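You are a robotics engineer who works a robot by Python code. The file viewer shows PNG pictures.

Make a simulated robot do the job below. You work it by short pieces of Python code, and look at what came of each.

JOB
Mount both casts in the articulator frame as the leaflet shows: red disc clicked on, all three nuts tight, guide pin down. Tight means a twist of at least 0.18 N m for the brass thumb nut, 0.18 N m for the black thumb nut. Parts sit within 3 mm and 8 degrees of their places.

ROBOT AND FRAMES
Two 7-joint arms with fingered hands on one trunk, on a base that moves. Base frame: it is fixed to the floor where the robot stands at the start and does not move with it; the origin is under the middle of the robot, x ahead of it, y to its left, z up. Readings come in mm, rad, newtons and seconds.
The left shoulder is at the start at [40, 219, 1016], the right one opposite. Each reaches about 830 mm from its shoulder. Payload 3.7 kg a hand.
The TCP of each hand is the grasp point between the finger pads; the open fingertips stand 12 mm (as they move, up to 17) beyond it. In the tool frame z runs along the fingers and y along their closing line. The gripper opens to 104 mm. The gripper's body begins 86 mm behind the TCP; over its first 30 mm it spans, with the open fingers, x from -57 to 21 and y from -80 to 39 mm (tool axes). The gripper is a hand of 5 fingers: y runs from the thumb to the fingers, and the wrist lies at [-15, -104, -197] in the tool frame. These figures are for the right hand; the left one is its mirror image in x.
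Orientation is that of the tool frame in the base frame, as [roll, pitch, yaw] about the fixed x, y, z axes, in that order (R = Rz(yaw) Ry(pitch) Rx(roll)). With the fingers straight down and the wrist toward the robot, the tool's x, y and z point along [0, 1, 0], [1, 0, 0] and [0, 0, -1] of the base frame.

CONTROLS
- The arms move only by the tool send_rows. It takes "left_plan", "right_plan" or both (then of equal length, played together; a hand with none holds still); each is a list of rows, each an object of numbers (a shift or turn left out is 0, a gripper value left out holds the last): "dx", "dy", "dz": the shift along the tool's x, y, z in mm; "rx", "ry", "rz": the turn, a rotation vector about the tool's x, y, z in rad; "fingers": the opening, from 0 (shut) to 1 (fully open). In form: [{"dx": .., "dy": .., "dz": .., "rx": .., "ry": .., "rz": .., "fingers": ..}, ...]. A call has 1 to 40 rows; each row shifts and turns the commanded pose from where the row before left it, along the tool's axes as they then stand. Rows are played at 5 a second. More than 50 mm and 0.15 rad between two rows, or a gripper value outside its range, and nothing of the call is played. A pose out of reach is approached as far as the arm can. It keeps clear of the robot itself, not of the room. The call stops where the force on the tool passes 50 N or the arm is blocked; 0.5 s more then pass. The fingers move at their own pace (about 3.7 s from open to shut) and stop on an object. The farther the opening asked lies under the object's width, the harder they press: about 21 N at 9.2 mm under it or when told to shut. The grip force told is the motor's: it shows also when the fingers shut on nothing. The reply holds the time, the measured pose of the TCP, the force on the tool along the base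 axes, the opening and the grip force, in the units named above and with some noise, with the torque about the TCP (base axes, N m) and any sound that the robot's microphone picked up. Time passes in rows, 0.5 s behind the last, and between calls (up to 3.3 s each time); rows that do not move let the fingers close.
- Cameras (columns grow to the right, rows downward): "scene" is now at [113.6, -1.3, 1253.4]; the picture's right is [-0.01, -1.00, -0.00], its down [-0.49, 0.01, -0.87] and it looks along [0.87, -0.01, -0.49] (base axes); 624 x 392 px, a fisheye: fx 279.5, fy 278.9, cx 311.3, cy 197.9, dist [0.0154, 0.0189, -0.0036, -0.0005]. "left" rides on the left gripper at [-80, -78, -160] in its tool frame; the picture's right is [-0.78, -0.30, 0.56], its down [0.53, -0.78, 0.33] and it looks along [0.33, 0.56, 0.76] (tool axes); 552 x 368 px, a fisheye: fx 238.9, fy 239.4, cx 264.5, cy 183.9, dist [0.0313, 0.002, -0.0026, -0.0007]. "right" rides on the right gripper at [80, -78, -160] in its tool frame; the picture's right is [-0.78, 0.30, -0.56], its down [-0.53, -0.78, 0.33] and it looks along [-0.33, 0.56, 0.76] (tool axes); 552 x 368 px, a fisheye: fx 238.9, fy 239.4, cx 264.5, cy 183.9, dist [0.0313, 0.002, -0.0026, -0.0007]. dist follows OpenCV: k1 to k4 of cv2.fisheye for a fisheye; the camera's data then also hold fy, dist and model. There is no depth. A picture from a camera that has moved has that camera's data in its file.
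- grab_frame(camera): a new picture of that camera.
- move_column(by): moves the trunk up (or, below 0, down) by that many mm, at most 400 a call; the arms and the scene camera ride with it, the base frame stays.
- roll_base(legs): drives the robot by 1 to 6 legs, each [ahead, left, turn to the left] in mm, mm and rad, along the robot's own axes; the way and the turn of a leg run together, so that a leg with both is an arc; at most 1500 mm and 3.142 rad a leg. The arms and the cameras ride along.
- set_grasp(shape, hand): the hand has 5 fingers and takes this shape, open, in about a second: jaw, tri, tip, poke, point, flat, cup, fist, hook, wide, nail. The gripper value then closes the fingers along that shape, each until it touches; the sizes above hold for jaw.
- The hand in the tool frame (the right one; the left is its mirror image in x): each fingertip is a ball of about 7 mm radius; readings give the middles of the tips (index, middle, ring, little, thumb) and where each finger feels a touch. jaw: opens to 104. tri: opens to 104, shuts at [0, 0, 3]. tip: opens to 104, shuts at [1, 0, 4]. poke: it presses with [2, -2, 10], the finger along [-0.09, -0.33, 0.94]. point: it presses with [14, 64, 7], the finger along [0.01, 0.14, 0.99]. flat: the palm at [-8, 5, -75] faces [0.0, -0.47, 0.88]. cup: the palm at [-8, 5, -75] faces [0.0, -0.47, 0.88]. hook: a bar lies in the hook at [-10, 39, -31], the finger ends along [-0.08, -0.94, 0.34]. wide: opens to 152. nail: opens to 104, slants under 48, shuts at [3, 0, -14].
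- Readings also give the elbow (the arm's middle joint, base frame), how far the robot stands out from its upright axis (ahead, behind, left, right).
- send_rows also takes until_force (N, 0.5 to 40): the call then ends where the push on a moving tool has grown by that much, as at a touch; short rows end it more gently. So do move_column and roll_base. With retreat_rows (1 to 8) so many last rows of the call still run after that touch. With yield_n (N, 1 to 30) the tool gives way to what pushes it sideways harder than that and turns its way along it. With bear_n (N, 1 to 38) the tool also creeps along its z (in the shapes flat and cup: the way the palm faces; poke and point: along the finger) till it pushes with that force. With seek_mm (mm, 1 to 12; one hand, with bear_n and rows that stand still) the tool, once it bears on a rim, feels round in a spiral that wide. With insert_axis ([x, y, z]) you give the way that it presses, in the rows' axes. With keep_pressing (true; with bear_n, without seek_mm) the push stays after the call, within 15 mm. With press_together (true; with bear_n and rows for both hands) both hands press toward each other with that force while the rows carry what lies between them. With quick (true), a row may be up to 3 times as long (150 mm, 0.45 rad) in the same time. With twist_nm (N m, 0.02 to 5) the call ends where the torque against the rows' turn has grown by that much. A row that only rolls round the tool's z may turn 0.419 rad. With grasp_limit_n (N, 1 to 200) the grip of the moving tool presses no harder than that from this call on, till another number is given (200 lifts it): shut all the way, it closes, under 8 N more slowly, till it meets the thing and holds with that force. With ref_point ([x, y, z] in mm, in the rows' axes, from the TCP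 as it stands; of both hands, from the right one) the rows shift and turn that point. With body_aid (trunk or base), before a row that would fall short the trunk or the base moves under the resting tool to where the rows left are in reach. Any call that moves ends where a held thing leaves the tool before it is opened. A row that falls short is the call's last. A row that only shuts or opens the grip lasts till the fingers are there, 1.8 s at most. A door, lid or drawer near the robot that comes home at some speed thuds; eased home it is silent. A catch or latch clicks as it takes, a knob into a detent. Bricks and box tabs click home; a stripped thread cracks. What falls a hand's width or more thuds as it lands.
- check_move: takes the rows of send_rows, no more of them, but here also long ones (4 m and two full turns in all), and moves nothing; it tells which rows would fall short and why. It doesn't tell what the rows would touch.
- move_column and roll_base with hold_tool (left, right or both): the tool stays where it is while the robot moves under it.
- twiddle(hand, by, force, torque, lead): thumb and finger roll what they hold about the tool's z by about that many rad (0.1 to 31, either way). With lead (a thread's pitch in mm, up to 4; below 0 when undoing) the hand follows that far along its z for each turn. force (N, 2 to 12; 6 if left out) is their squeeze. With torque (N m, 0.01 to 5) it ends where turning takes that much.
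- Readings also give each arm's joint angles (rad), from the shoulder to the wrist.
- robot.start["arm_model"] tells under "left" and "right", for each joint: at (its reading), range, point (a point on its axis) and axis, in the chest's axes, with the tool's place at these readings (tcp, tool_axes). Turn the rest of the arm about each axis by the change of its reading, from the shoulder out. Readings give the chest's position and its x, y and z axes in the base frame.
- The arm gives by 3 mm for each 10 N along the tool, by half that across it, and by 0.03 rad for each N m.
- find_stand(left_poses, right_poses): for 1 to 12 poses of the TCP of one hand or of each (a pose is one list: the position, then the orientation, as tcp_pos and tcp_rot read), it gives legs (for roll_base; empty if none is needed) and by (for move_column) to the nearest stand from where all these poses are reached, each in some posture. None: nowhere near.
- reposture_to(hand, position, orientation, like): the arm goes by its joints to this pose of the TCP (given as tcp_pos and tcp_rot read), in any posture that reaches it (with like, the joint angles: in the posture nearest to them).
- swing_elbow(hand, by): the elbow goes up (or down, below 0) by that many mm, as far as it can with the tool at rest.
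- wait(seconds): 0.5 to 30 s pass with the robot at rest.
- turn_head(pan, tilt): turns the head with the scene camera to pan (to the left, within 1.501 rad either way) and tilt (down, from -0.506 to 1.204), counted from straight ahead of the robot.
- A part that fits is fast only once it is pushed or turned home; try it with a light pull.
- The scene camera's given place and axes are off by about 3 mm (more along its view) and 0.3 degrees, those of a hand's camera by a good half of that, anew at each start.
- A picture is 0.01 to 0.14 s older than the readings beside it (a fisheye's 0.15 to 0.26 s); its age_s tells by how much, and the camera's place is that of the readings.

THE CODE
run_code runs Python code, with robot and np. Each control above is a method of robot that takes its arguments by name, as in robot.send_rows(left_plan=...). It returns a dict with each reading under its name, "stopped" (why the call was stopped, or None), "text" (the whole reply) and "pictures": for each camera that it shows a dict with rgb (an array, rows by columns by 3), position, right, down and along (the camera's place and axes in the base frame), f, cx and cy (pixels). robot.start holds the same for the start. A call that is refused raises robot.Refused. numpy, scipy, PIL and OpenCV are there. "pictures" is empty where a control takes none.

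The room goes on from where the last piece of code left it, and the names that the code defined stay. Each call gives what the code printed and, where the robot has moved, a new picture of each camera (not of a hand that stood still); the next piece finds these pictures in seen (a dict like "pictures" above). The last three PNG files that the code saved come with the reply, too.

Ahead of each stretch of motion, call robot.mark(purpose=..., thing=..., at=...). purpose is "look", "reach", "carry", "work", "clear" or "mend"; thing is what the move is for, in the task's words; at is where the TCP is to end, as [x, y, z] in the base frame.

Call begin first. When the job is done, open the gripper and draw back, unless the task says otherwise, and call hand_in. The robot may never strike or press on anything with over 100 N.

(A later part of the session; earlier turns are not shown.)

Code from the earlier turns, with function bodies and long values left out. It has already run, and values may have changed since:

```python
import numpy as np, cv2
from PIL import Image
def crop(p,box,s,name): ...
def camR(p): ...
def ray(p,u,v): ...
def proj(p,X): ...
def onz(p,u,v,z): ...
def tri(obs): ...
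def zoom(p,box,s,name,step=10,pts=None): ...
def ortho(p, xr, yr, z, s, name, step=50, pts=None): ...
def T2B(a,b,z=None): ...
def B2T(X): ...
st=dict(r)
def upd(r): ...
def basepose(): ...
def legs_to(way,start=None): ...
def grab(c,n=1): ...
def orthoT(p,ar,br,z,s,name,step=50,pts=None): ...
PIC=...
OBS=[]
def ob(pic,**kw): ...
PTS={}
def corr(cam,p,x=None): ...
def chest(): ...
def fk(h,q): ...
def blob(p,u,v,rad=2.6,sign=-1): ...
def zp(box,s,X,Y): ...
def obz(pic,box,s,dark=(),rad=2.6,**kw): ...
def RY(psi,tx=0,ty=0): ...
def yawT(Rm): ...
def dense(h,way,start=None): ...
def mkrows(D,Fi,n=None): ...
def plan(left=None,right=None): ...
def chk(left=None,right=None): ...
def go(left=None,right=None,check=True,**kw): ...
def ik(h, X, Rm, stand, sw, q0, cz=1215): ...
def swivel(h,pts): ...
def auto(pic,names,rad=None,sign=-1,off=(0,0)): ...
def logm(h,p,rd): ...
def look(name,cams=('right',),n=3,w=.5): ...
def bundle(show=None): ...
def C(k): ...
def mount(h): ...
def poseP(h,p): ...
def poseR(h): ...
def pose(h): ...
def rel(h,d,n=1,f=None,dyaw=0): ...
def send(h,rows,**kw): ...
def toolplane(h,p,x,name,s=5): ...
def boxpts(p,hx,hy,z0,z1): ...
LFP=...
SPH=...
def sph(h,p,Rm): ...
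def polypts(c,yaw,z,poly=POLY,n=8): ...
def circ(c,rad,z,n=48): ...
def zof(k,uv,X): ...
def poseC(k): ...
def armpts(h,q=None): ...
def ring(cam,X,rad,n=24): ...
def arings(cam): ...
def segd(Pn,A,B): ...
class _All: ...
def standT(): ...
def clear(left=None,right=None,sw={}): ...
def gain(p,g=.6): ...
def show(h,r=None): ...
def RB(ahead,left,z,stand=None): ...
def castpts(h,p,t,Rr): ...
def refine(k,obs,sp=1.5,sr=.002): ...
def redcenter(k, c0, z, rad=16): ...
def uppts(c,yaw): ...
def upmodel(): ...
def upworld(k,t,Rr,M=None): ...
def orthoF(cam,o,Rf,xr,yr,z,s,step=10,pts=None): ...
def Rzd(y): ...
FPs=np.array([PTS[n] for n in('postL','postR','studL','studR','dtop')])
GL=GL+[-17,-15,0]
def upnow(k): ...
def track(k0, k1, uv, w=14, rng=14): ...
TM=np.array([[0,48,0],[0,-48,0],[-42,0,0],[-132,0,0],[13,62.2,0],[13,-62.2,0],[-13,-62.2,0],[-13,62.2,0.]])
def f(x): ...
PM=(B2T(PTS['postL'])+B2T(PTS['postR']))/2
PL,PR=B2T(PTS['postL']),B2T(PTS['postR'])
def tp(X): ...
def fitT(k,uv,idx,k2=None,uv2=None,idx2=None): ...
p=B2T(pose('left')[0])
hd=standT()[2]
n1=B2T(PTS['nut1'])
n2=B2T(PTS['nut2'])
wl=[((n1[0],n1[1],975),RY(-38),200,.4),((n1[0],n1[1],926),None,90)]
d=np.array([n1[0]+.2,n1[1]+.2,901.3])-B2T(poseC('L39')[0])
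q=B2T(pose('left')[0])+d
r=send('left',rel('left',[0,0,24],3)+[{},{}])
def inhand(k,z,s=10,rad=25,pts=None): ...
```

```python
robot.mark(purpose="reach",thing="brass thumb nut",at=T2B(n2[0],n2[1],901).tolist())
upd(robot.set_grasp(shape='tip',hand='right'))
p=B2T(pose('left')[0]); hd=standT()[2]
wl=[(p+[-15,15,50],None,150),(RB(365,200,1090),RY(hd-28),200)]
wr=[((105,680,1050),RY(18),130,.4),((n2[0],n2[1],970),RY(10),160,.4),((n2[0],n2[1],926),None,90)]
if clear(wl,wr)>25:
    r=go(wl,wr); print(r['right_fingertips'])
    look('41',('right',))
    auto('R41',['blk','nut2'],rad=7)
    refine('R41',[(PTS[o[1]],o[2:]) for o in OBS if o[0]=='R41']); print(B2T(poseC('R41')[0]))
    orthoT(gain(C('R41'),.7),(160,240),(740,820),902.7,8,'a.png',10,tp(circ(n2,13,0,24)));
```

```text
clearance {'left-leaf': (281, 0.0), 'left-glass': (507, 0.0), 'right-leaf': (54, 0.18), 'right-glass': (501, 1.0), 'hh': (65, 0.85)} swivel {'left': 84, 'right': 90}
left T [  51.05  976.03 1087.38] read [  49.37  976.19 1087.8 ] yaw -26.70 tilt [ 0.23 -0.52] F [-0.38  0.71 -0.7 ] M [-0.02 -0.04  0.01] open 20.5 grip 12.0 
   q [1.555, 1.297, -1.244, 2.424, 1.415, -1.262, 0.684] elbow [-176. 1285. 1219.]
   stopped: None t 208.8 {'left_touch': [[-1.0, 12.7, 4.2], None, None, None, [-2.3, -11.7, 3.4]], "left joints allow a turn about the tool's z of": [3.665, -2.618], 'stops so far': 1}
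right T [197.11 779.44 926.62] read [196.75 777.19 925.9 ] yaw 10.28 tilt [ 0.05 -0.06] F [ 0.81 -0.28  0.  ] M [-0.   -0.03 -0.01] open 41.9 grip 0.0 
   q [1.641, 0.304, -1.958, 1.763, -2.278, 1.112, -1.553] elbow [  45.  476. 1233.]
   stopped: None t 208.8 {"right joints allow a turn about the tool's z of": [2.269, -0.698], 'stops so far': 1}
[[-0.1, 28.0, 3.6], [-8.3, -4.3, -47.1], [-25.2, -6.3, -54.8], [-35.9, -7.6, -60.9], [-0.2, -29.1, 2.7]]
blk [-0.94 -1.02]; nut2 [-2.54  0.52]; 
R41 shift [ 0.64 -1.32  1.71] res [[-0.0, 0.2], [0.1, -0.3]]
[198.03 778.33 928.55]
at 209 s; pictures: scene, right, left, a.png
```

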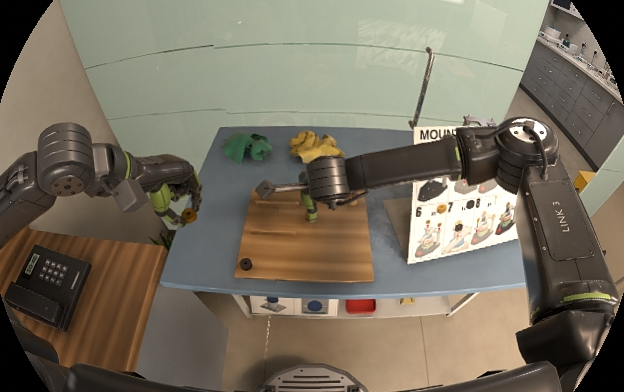

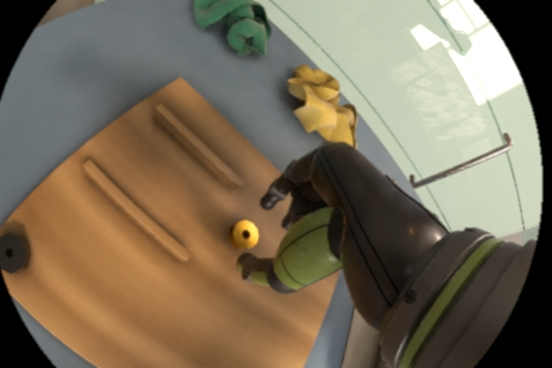

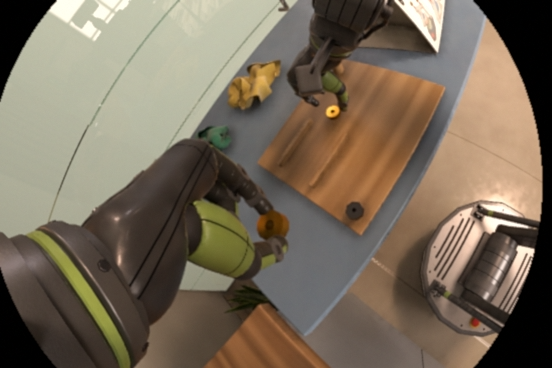

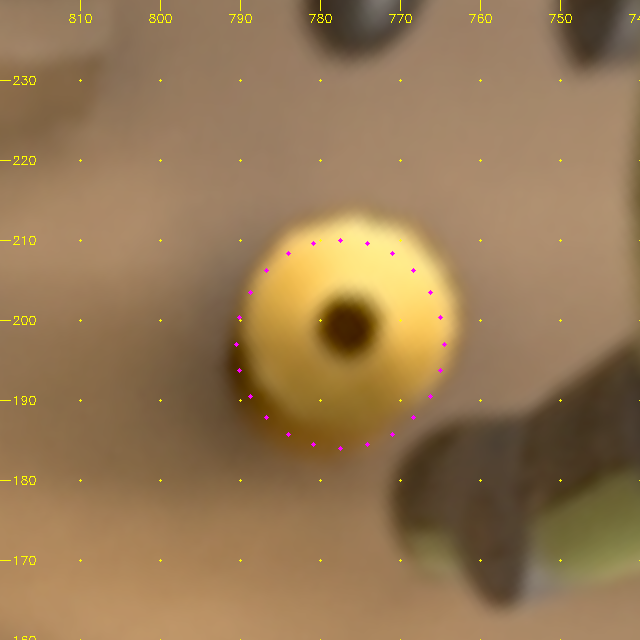

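```python
OBS[:]=[o for o in OBS if o[0]!='R41']
q=B2T(pose('right')[0])+[.6,-1.3,-25.2]
r=go(None,[(q+[0,0,12],None,50),(q,None,40)])
r=send('right',[{'fingers':.3},{'fingers':.1},{},{}],grasp_limit_n=12); print(r['right_fingertips'])
robot.mark(purpose="carry",thing="brass thumb nut",at=T2B(PL[0],PL[1],1022).tolist())
r=send('right',rel('right',[0,0,24],3)+[{},{}]); print(r['right_fingertips'])
look('42',('right','left'),w=0)
Image.fromarray(np.hstack([inhand('L42',-1,14),inhand('R42',-1,14)])).save('a.png')
```

```text
right T [198.24 776.8  901.3 ] read [197.95 775.34 902.  ] yaw 10.13 tilt [ 0.13 -0.06] F [ 0.67 -0.26 -0.3 ] M [-0.01 -0.01  0.02] open 41.9 grip 0.0 
   q [1.602, 0.291, -1.998, 1.733, -2.33, 1.077, -1.522] elbow [  48.  476. 1218.]
   stopped: None t 210.6 {"right joints allow a turn about the tool's z of": [2.269, -0.698], 'stops so far': 1}
right T [198.22 776.58 900.97] read [197.91 775.06 901.7 ] yaw 10.12 tilt [ 0.15 -0.05] F [0.36 0.01 0.  ] M [0.04 0.   0.02] open 20.0 grip 12.2 
   q [1.602, 0.293, -1.998, 1.733, -2.33, 1.077, -1.52] elbow [  50.  476. 1218.]
   stopped: None t 212.9 {'right_mean force': [-0.17, 0.0, -0.02], 'right_touch': [[0.1, 12.7, 3.8], None, None, None, [1.5, -12.8, 3.4]], "right joints allow a turn about the tool's z of": [2.269, -0.698], 'stops so far': 1}
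[[0.3, 16.2, 4.6], [-7.7, -2.5, -54.6], [-24.8, -5.9, -62.6], [-35.6, -7.1, -68.0], [-0.2, -18.1, 3.2]]
right T [197.18 775.79 924.72] read [198.44 774.83 923.6 ] yaw 10.15 tilt [ 0.1  -0.12] F [-0.16  0.74 -0.9 ] M [0.   0.03 0.01] open 20.0 grip 11.9 
   q [1.646, 0.305, -1.976, 1.761, -2.279, 1.098, -1.545] elbow [  45.  476. 1235.]
   stopped: None t 214.1 {'right_mean force': [0.01, -0.12, -0.07], 'right_touch': [[0.5, 11.6, 3.8], None, None, None, [0.8, -13.1, 3.0]], "right joints allow a turn about the tool's z of": [2.269, -0.698], 'stops so far': 1}
[[0.3, 16.2, 4.6], [-8.2, -1.7, -58.3], [-24.8, -3.9, -65.7], [-37.3, -5.6, -71.4], [-0.2, -18.1, 3.2]]
at 214 s; pictures: scene, right, a.png
```

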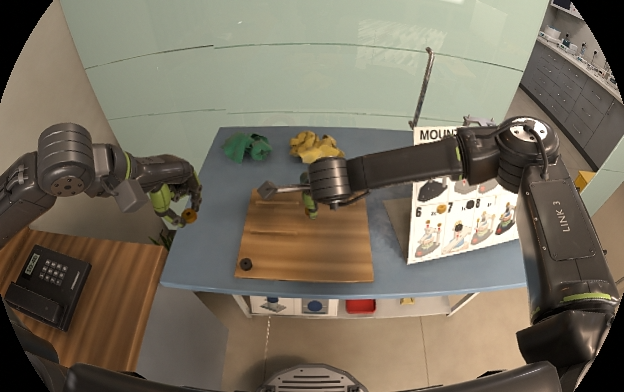

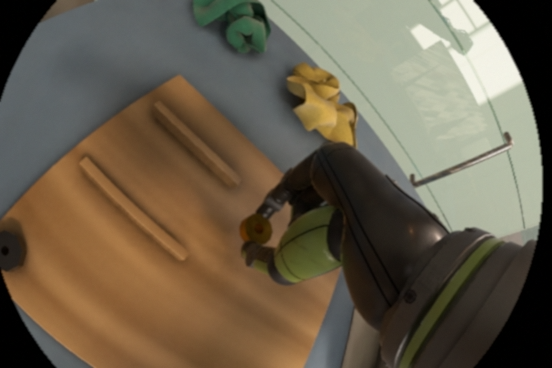

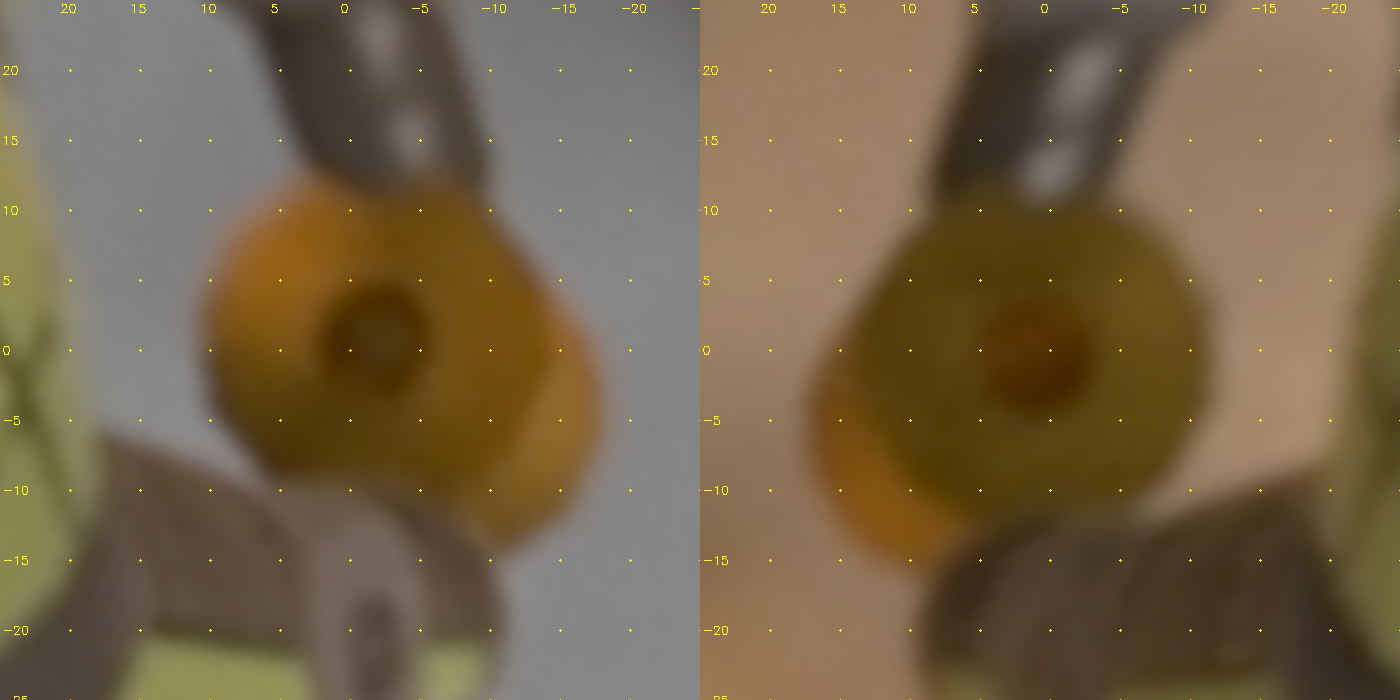

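```python
def armclear(h,X,Rm,stand,sw):
    q,c,pts=ik(h,X,Rm,stand,sw,np.array([1.6,.3,-1.9,1.5,-1.8,.8,-2.3]) if h=='right' else np.array([1.6,0,-1.6,1.2,1,-1.3,1]))
    Xs=np.vstack([sph(h,T2B(*X),Rm)]+[pts[1]+(pts[2]-pts[1])*t for t in np.linspace(0,.9,12)]); rad=np.r_[SPH[:,3],55,45,42,[31]*9]
    print(h,stand,q.round(2),round(c,4),'leaf',round((np.linalg.norm(Xs[:,None]-LFP,axis=2)-rad[:,None]).min()),'glass',round((np.linalg.norm(Xs[:,None]-GL,axis=2)-rad[:,None]).min()))
for stand in [(215,-340,70),(230,-325,71.5),(200,-355,68.5)]:
    armclear('right',(532,264,1008),RY(80),stand,105); armclear('left',(531,168,1008),RY(50),stand,90)
p=B2T(pose('right')[0]); hd=standT()[2]
wr=[(p+[-15,-10,50],None,150),((100,690,1050),None,200),(RB(365,-190,1100),RY(hd+10),200)]
if clear(None,wr)>25:
    r=go(None,wr)
    r=upd(robot.roll_base(legs=legs_to([(-325,-30,0),(0,-355,58),(215,-340,70)]))); print(r['stopped'],standT()); show('right',r); show('left')
    look('43',('right','scene','left'))
    zoom(gain(S43,.8),(290,130,385,215),11,'b.png',10,proj(C('S43'),FPs))
    Image.fromarray(np.hstack([inhand('L43',-1,14),inhand('R43',-1,14)])).save('a.png')
```

```text
right (215, -340, 70) [ 1.69  0.33 -1.85  1.1  -1.78  0.9  -2.4 ] 0.0 leaf 128 glass 46
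left (215, -340, 70) [ 1.56 -0.03 -1.58  1.14  1.06 -1.14  0.94] 0.0 leaf 78 glass 98
right (230, -325, 71.5) [ 1.72  0.41 -1.85  1.26 -1.85  0.93 -2.28] 0.0 leaf 128 glass 22
left (230, -325, 71.5) [ 1.56 -0.01 -1.58  1.24  1.03 -1.17  0.99] 0.0 leaf 72 glass 98
right (200, -355, 68.5) [ 1.67  0.25 -1.84  0.93 -1.69  0.87 -2.55] 0.0 leaf 128 glass 72
left (200, -355, 68.5) [ 1.56 -0.06 -1.58  1.03  1.08 -1.11  0.88] 0.0 leaf 86 glass 98
clearance {'left-leaf': (372, 0.0), 'left-glass': (732, 1.0), 'right-leaf': (62, 0.85), 'right-glass': (500, 0.0), 'hh': (75, 0.05)} swivel {'left': 82, 'right': 108}
right T [  60.74  585.46 1101.41] read [  60.09  586.37 1100.3 ] yaw 11.43 tilt [-0.32 -0.27] F [-0.65  0.39  0.1 ] M [ 0.03 -0.02  0.03] open 19.9 grip 11.8 
   q [2.145, 1.127, -1.817, 2.487, -1.819, 1.309, -1.899] elbow [-123.  270. 1297.]
   stopped: None t 216.8 {'right_touch': [[0.0, 12.0, 3.4], None, None, None, [0.5, -12.8, 3.3]], "right joints allow a turn about the tool's z of": [5.411, -0.698], 'stops so far': 1}
None (np.float64(216.3071923971478), np.float64(-335.97633624596733), np.float64(69.63369303077089))
right T [ 514.51  -59.84 1099.36] read [ 514.03  -60.23 1099.9 ] yaw 79.64 tilt [-0.14  0.1 ] F [ 0.52  0.13 -0.7 ] M [ 0.01 -0.01 -0.03] open 19.9 grip 11.3 
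   q [2.142, 1.131, -1.817, 2.487, -1.819, 1.306, -1.901] elbow [ 741. -349. 1298.]
   stopped: None t 225.8 {'right_touch': [[-0.3, 12.3, 4.4], None, None, None, [0.9, -13.4, 3.2]], 'stops so far': 1, 'cut short': 'leg 2'}
left T [ 149.58   76.09 1087.28] read [ 149.79   74.4  1087.7 ] yaw 41.82 tilt [ 0.21 -0.31] F [ 0.27  0.31 -1.  ] M [0.02 0.03 0.01] open 22.0 grip 12.4 
   q [1.553, 1.297, -1.246, 2.423, 1.41, -1.26, 0.684] elbow [-221.  -21. 1224.]
at 226 s; pictures: scene, right, left, b.png, a.png
```

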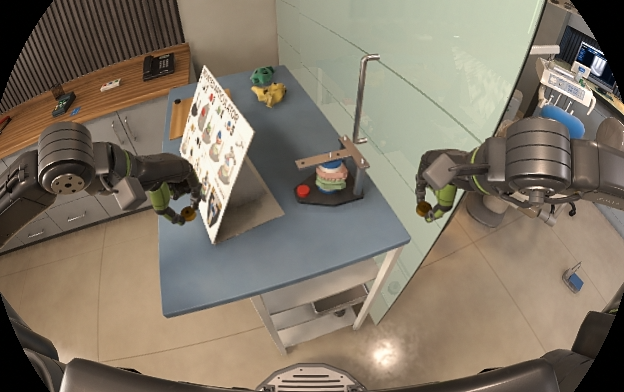

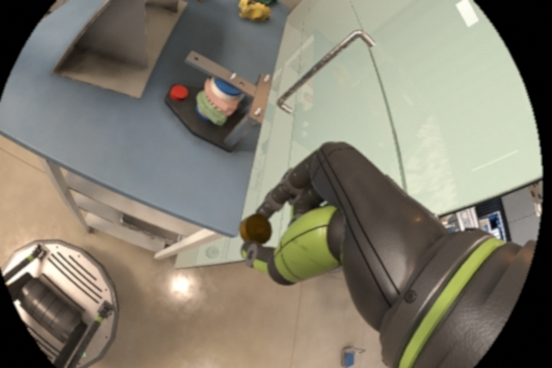

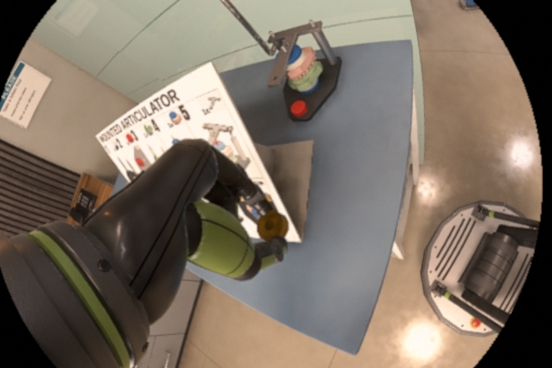

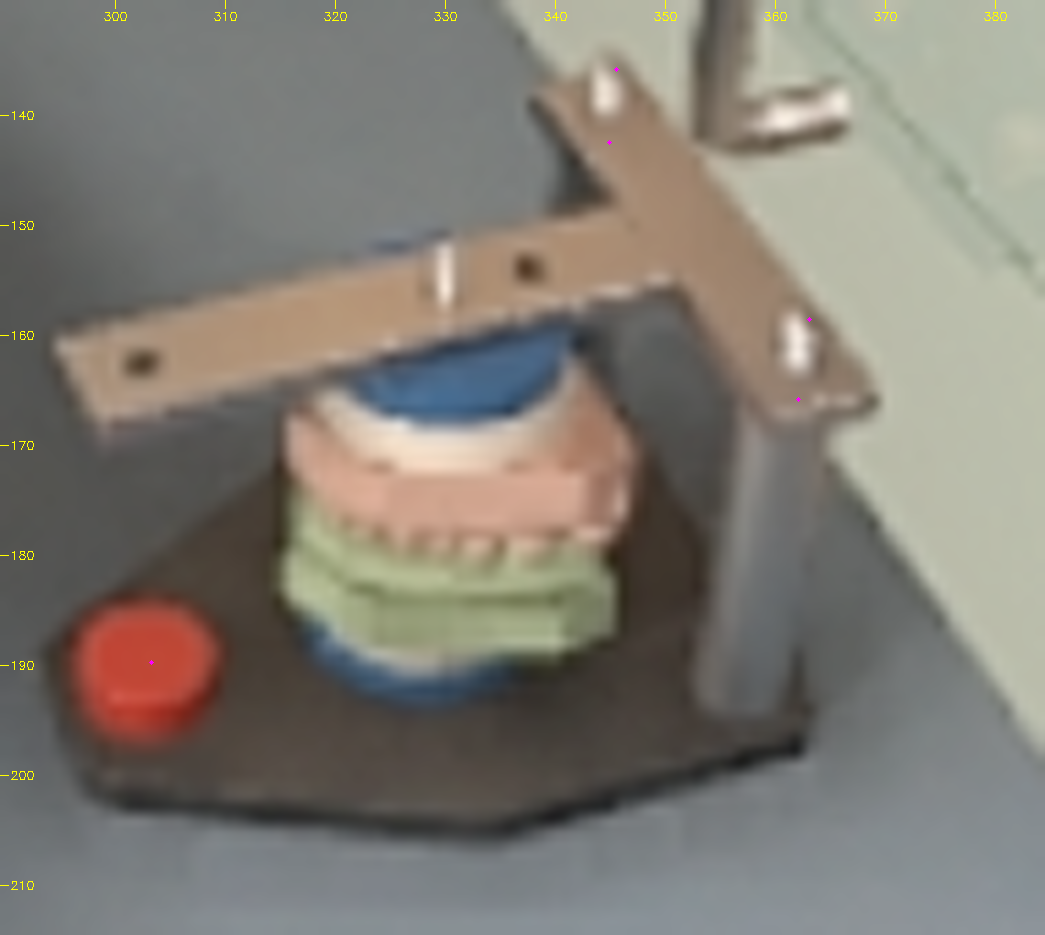

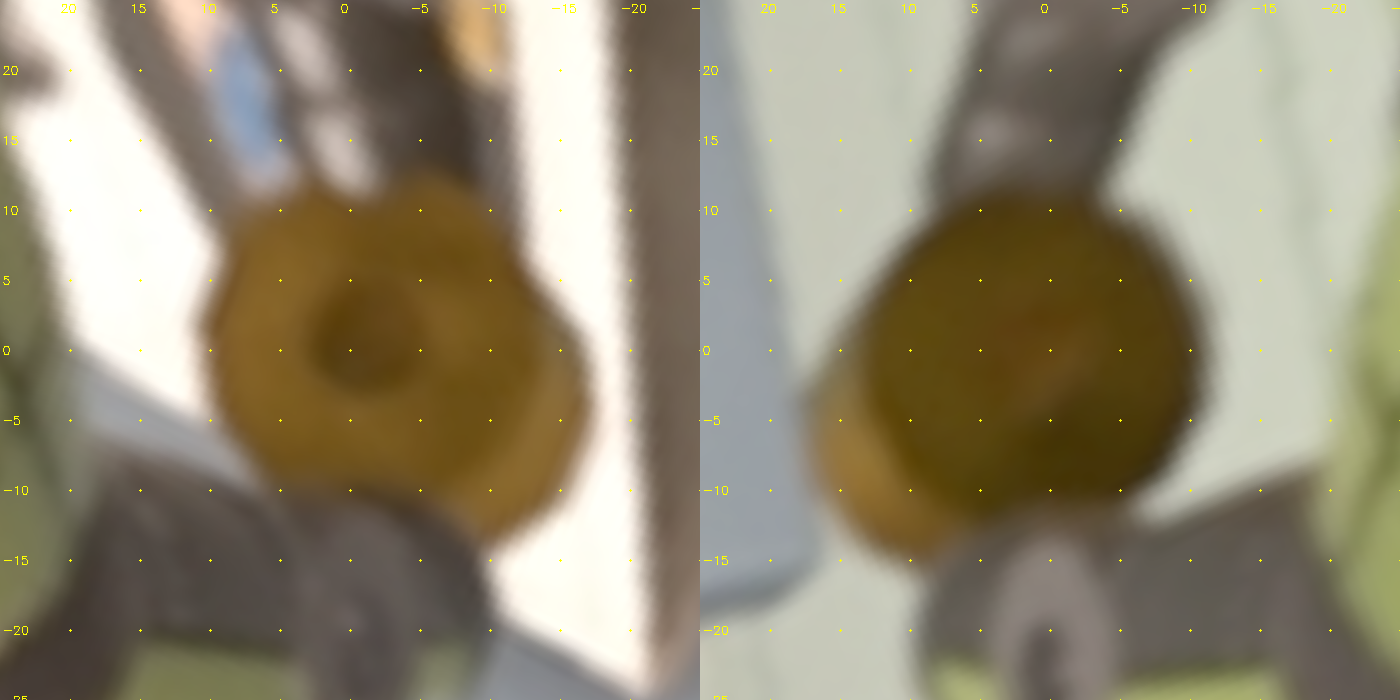

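```python
print(r['text'].split('head pan')[-1])
NR=np.array([.7,-.3,-.5]); Rt=RY(80); pt=B2T(T2B(PL[0],PL[1],1023)-Rt@NR); print(pt)
wr=[((500,150,1085),Rt,200),(pt+[0,0,35],None,150),(pt+[0,0,9],None,60)]
if clear(None,wr,{'right':105})>25:
    r=go(None,wr); clear()
    look('44',('right','left','scene'))
    TW=np.array([T2B(PM[0]+m[0],PM[1]+m[1],996.4) for m in TM])
    zoom(gain(R44,.8),(140,150,310,350),5,'a.png',10,proj(C('R44'),np.vstack([FPs,TW])))
    orthoT(gain(C('R44'),.7),(380,560),(140,300),996.4,6,'b.png',10,tp(TW))
    zoom(gain(L44,.8),(255,0,350,125),8,'c.png',10)
```

```text
, tilt: [-0.002, 0.848]
stops so far: 1
cut short: leg 2
[ 532.58  264.27 1022.5 ]
clearance {'left-leaf': (72, 1.0), 'left-glass': (475, 1.0), 'right-leaf': (135, 0.97), 'right-glass': (44, 0.9), 'hh': (214, 0.46)} swivel {'left': 82, 'right': 105}
right T [ 532.94  262.66 1031.72] read [ 533.42  262.96 1031.3 ] yaw 79.98 tilt [0.05 0.01] F [ 0.14 -0.02  0.2 ] M [ 0.02 -0.01  0.01] open 19.7 grip 11.8 
   q [1.712, 0.347, -1.801, 1.117, -1.782, 0.941, -2.423] elbow [ 620. -124. 1257.]
   stopped: None t 229.7 {'right_touch': [[-0.9, 12.3, 4.6], None, None, None, [-0.5, -12.1, 3.0]], "right joints allow a turn about the tool's z of": [1.222, -0.349], 'stops so far': 1}
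clearance {'left-leaf': (72, 0.0), 'left-glass': (475, 0.0), 'right-leaf': (135, 0.0), 'right-glass': (43, 1.0), 'hh': (239, 0.0)} swivel {'left': 82, 'right': 103}
at 230 s; pictures: scene, right, a.png, b.png, c.png
```

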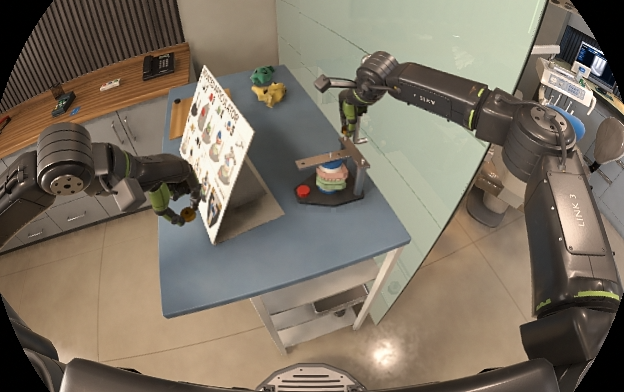

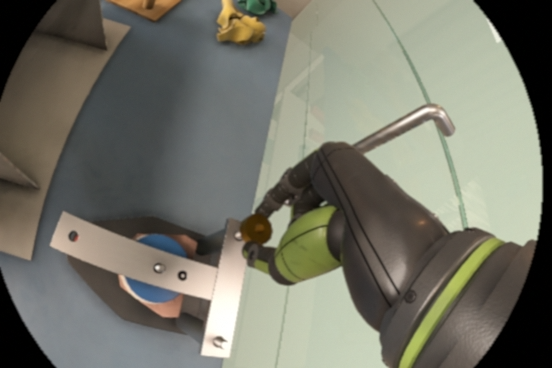

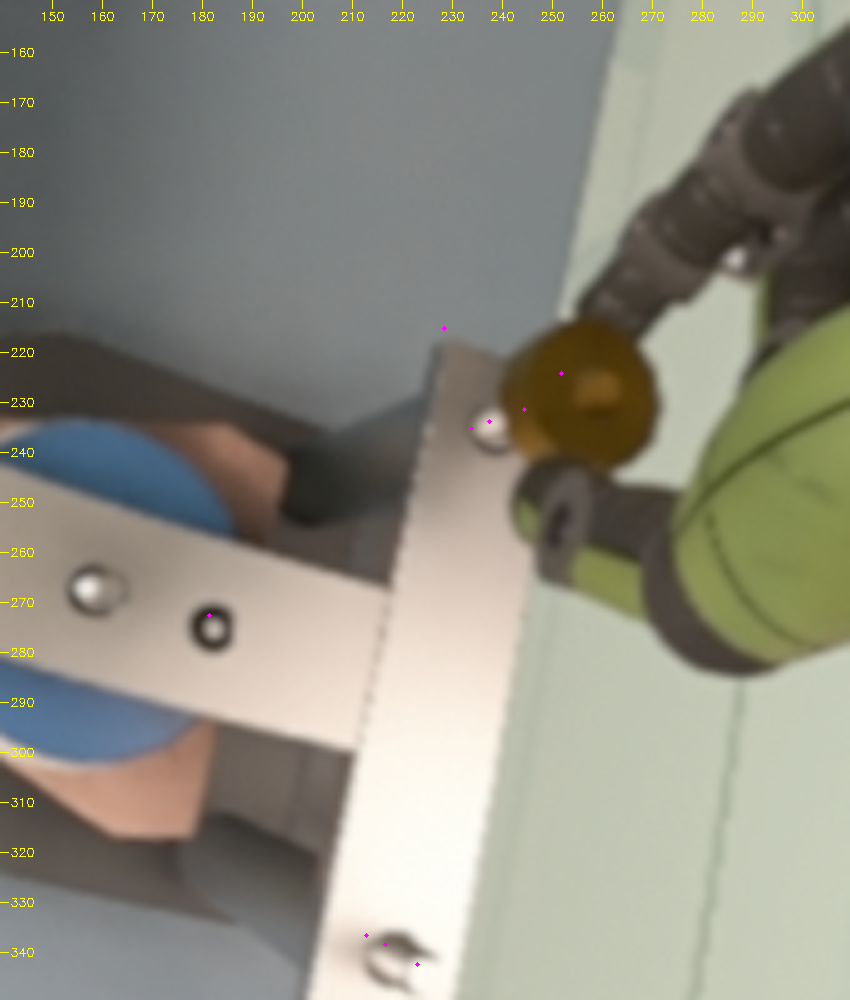

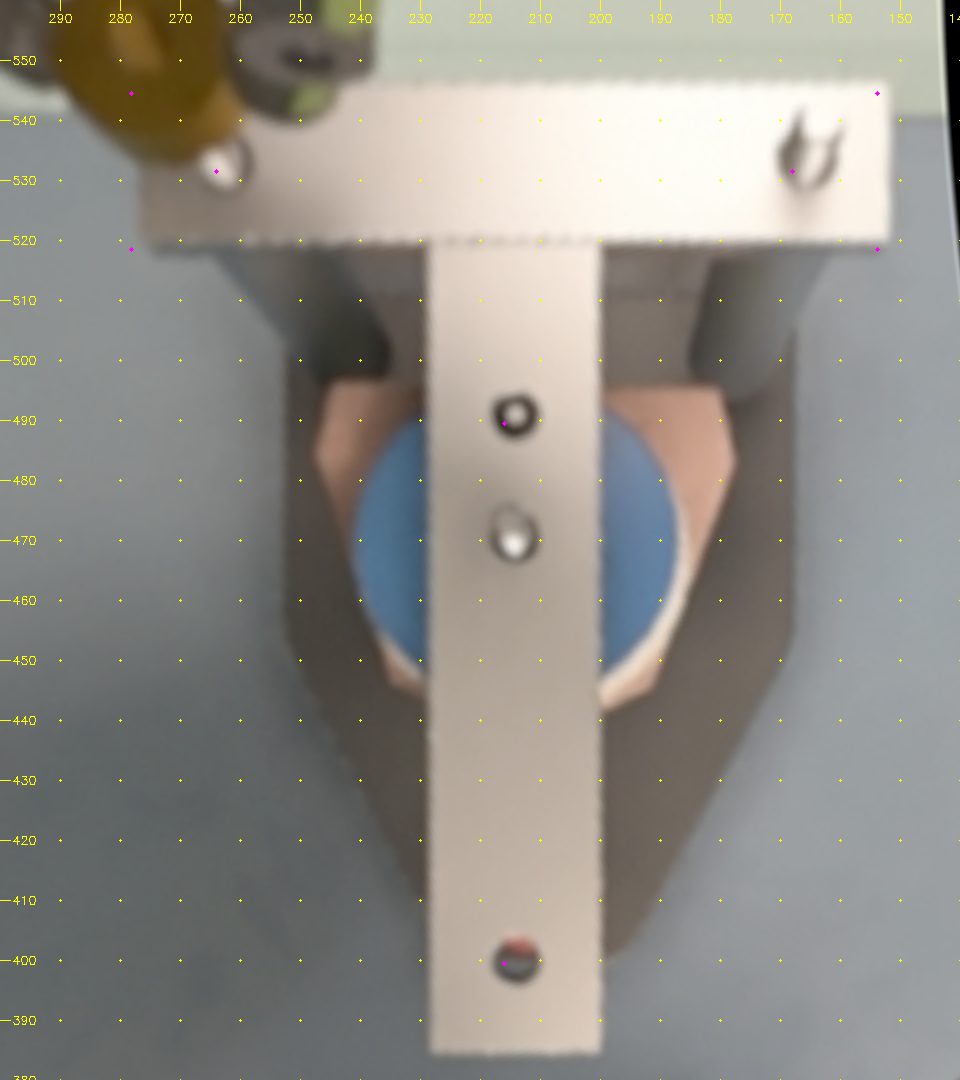

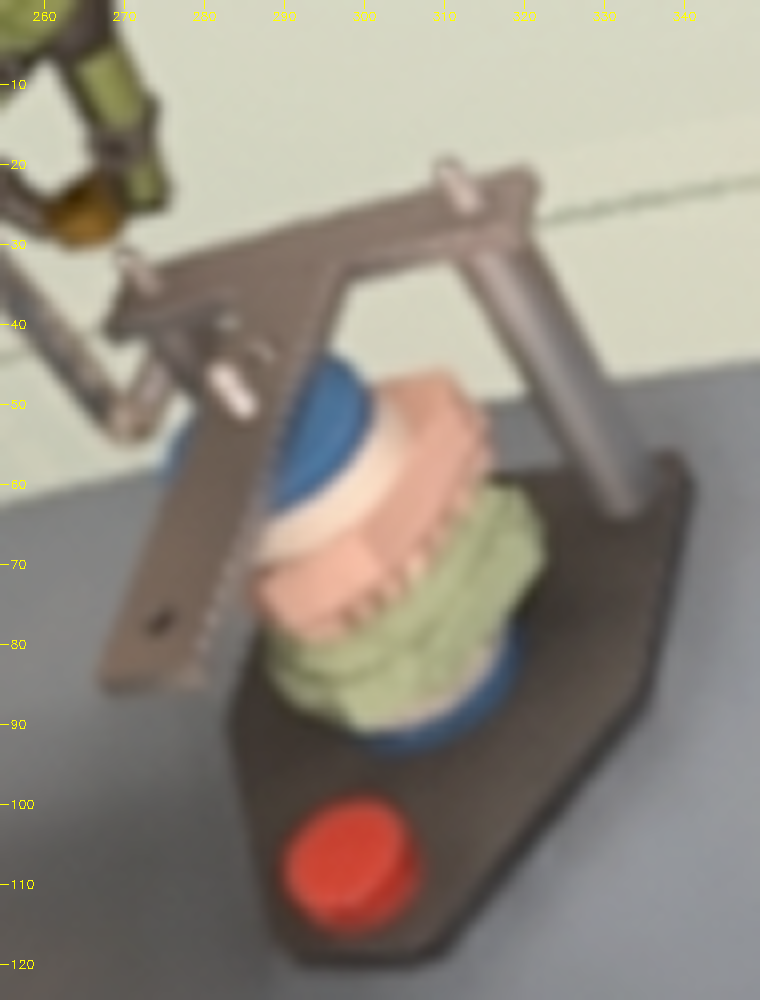

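```python
print(B2T(poseC('R44')[0]))
r=send('right',rel('right',[0,-.4,-4],2)+rel('right',[0,0,-18],12),until_force=3)
look('45',('right','left'))
a=orthoT(gain(C('R45'),.7),(460,570),(190,300),996.4,6,None,10,tp(TW))
Image.fromarray(np.hstack([a,inhand('R45',-1,13.2)[:660,:660]])).save('a.png'); print(B2T(poseC('R45')[0]))
zoom(gain(L45,.8),(250,0,330,60),12,'c.png',10)
```

```text
[ 533.2   262.79 1031.92]
right T [ 531.39  263.42 1022.97] read [ 531.38  263.23 1022.2 ] yaw 80.10 tilt [ 0.04 -0.01] F [-0.04  0.22  0.1 ] M [-0.02  0.01  0.02] open 19.7 grip 12.3 
   q [1.71, 0.34, -1.829, 1.114, -1.777, 0.918, -2.41] elbow [ 621. -121. 1257.]
   stopped: stopped in row 7 (right hand): the force on the tool changed by as much as was asked; the commanded pose now lies on the row's line, as far along as the tool got t 232.2 {'right_touch': [[-1.1, 11.9, 4.0], None, None, None, [2.3, -11.6, 3.1]], "right joints allow a turn about the tool's z of": [1.222, -0.349], 'stops so far': 1}
[ 531.34  263.53 1022.99]
at 233 s; pictures: scene, right, a.png, c.png
```

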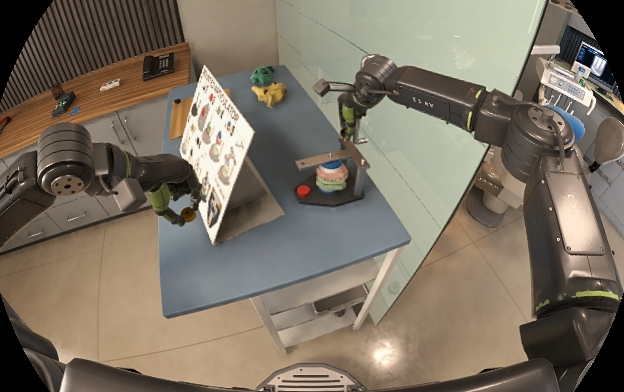

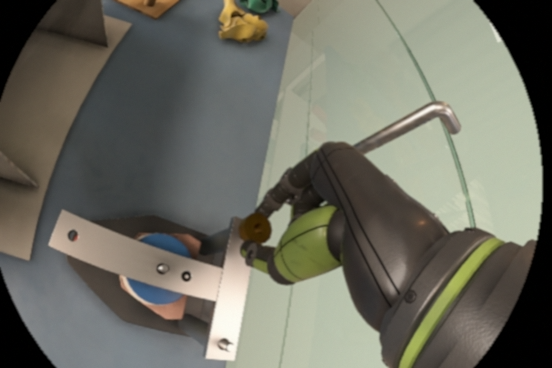

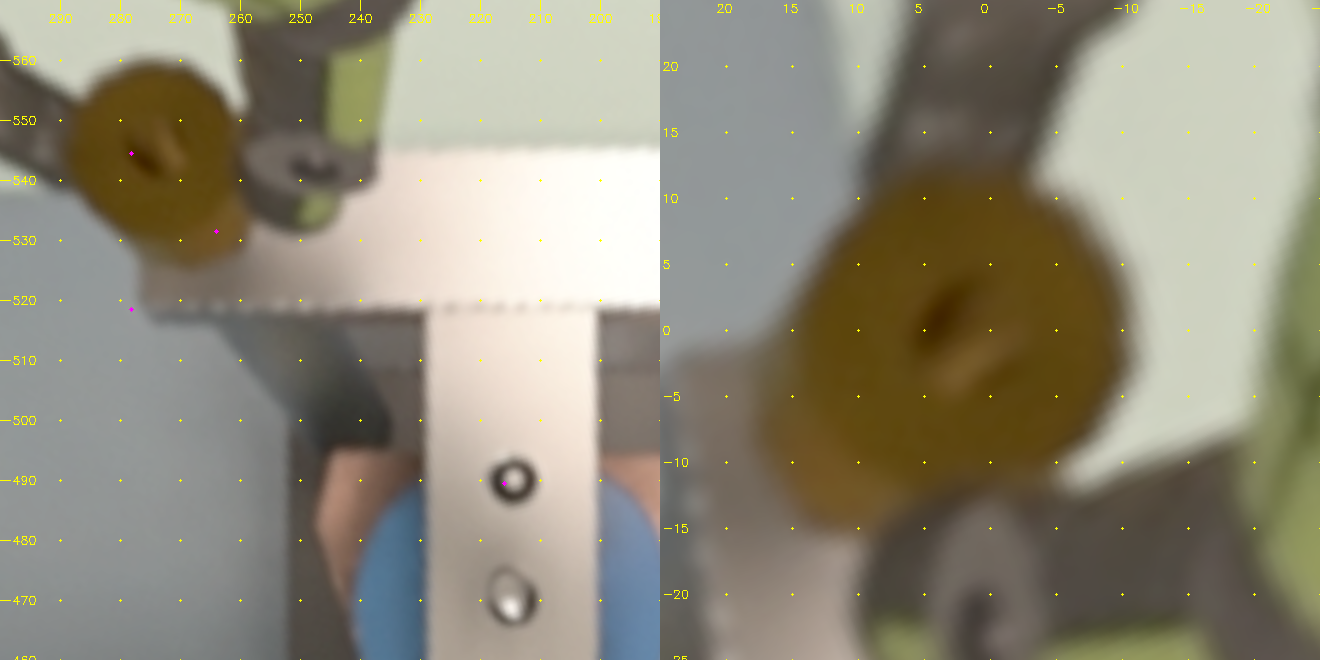

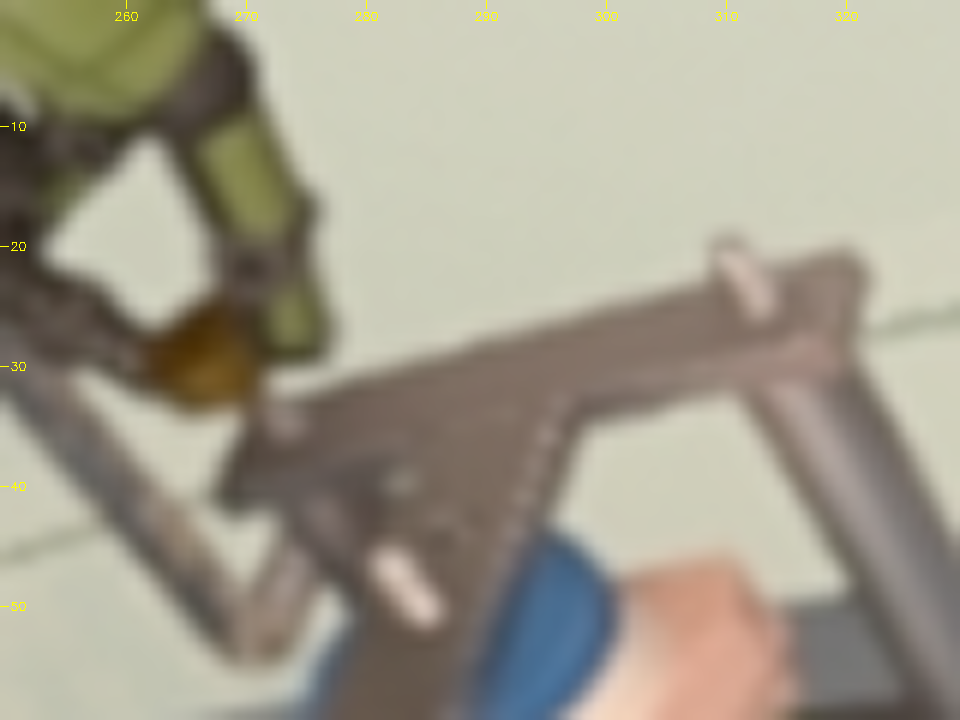

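```python
look('46',('right','left','scene'),w=0)
show('right'); show('left')
print(st['text'])
Image.fromarray(np.vstack([np.hstack([R46['rgb'],L46['rgb']]),np.pad(S46['rgb'],((0,0),(0,1104-624),(0,0)))])).save('a.png')
uv=proj(C('R46'),T2B(531.8,264.1,1011)); print(uv)
u,v=uv.astype(int); zoom(gain(R46,.8),(u-60,v-50,u+60,v+50),8,'b.png')
uv=proj(C('S46'),T2B(531.8,264.1,1011)); print(uv)
u,v=uv.astype(int); zoom(gain(S46,.8),(u-60,v-50,u+60,v+50),8,'c.png')
```

```text
right T [ 531.34  263.53 1022.99] read [ 531.38  263.23 1022.2 ] yaw 80.11 tilt [ 0.03 -0.02] F [-0.09 -0.56 -0.4 ] M [-0.   -0.01  0.  ] open 19.7 grip 12.1 
   q [1.71, 0.34, -1.829, 1.115, -1.777, 0.918, -2.41] elbow [ 621. -121. 1257.]
left T [ 147.62   76.3  1087.11] read [ 147.11   75.56 1088.3 ] yaw 41.73 tilt [ 0.12 -0.46] F [ 0.02  1.   -0.1 ] M [0.   0.01 0.  ] open 22.0 grip 11.7 
   q [1.553, 1.3, -1.244, 2.428, 1.408, -1.26, 0.686] elbow [-223.  -26. 1223.]
time: 232.7
left_tcp_pos: [341.6, 83.8, 1088.3]
left_tcp_rot: [-3.139, 0.008, 1.679]
left_wrist_force: [0.6, 0.8, -0.1]
left_mean force: [0.41, 0.17, -0.4]
left_torque: [0.01, 0.01, 0.0]
left_opening: 22.0
left_grasp_force: 11.7
left_shape: tip
left_fingertips: [[-0.8, 16.8, 3.9], [8.0, -1.9, -58.9], [24.7, -4.6, -66.4], [37.6, -5.2, -71.0], [-1.0, -16.9, 3.0]]
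left_touch: [[-0.8, 12.0, 4.0], -, -, -, [-0.3, -11.8, 3.0]]
left_joint angles: [1.553, 1.3, -1.244, 2.428, 1.408, -1.26, 0.686]
left_elbow: [-17.9, 216.7, 1223.0]
right_tcp_pos: [763.3, 12.7, 1022.2]
right_tcp_rot: [-3.14, 0.001, 2.346]
right_wrist_force: [-0.4, -0.4, -0.4]
right_mean force: [-0.36, 0.27, 0.93]
right_torque: [-0.01, -0.01, 0.0]
right_opening: 19.7
right_grasp_force: 12.1
right_shape: tip
right_fingertips: [[1.2, 15.6, 4.5], [-8.2, -1.7, -58.3], [-24.8, -3.9, -65.7], [-37.3, -5.6, -71.4], [1.0, -16.9, 3.1]]
right_touch: [[0.2, 12.6, 4.5], -, -, -, [2.1, -12.0, 2.9]]
right_joint angles: [1.71, 0.34, -1.829, 1.115, -1.777, 0.918, -2.41]
right_elbow: [612.5, -351.8, 1256.7]
trunk travel left (down, up): [-455.0, 16.0]
robot x, y, heading: [158.2, -291.0, 0.594]
stands out: [719.0, 302.0, 587.0, 381.0]
chest position: [156.9, -287.7, 1217.8]
chest axes: [[0.827, 0.5623, -0.0025], [-0.5623, 0.827, -0.0011], [0.0014, 0.0023, 1.0]]
head pan, tilt: [-0.002, 0.848]
stops so far: 1
[252.14 230.72]
[346.03 135.54]
at 233 s; pictures: a.png, b.png, c.png
```

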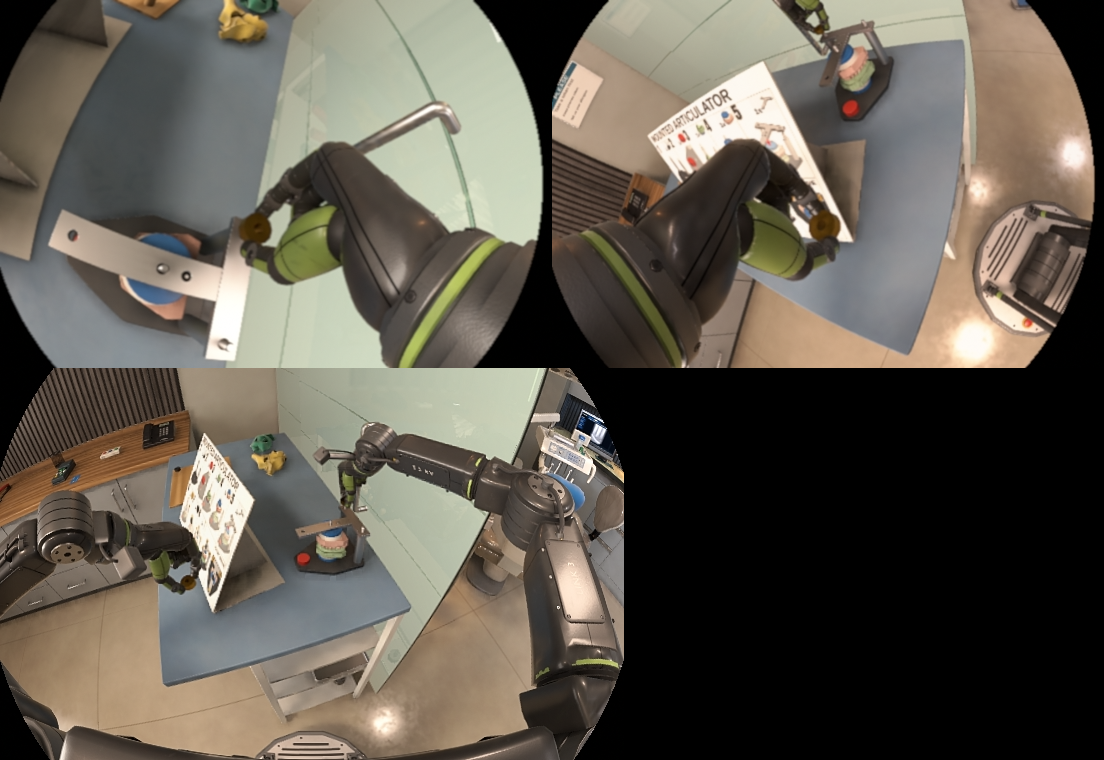

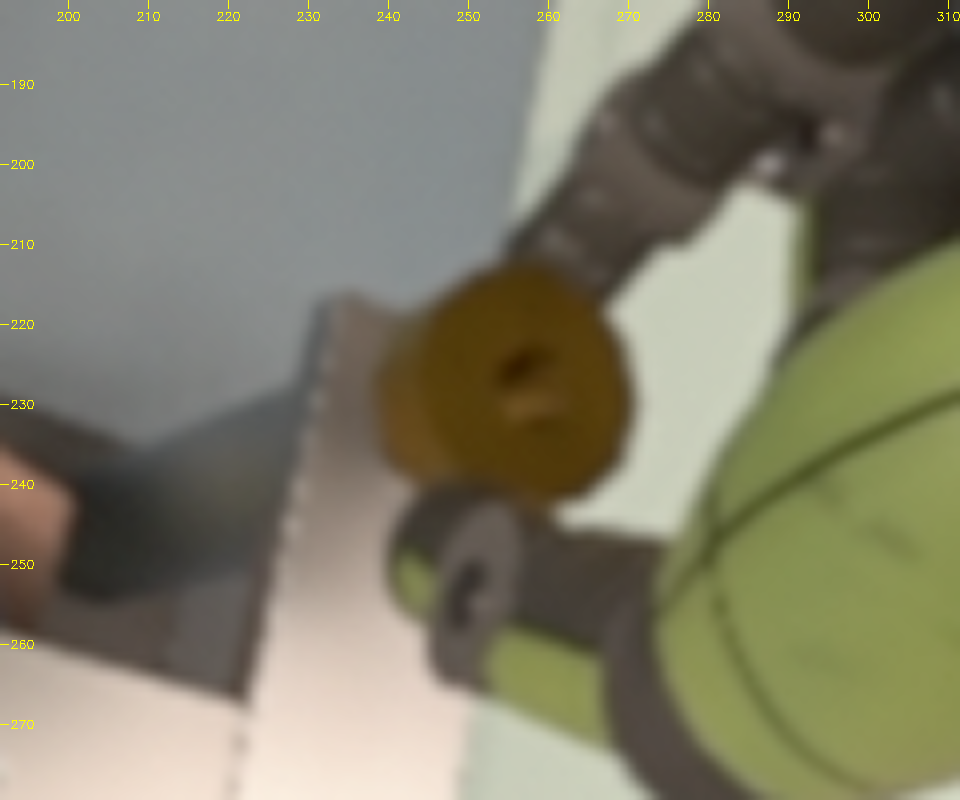

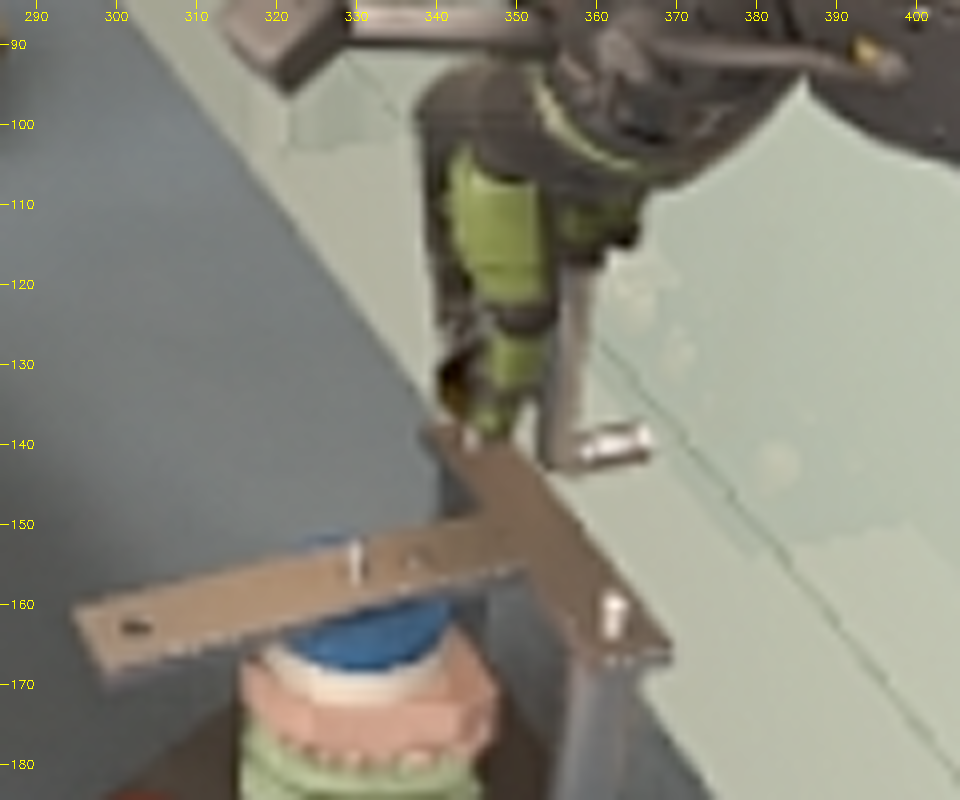

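```python
print([k for k in PIC if k[0]=='R'][-8:])
ims=[]
ks=[k for k in PIC if k[0]=='R'][-4:]
for k in ks:
    p0,Rm=poseC(k); print(k,B2T(p0))
    th=np.arange(24)*2*np.pi/24
    pts=np.vstack([p0+(Rm@np.array([1.3+13*np.cos(th),0.3+13*np.sin(th),np.full(24,z)])).T for z in (-0.5,11.5)])
    zoom(gain(PIC[k][1],.6),(225,200,285,260),9,'t.png',pts=proj(C(k),pts)); ims.append(np.array(Image.open('t.png')))
Image.fromarray(np.vstack([np.hstack(ims[:2]),np.hstack(ims[2:])])).save('a.png')
zoom(gain(R46,1.3),(140,250,250,365),9,'b.png')
```

```text
['R37', 'R38', 'R41', 'R42', 'R43', 'R44', 'R45', 'R46']
R43 [ 514.19  -59.48 1099.92]
R44 [ 533.2   262.79 1031.92]
R45 [ 531.34  263.53 1022.99]
R46 [ 531.34  263.53 1022.99]
at 233 s; pictures: t.png, a.png, b.png
```

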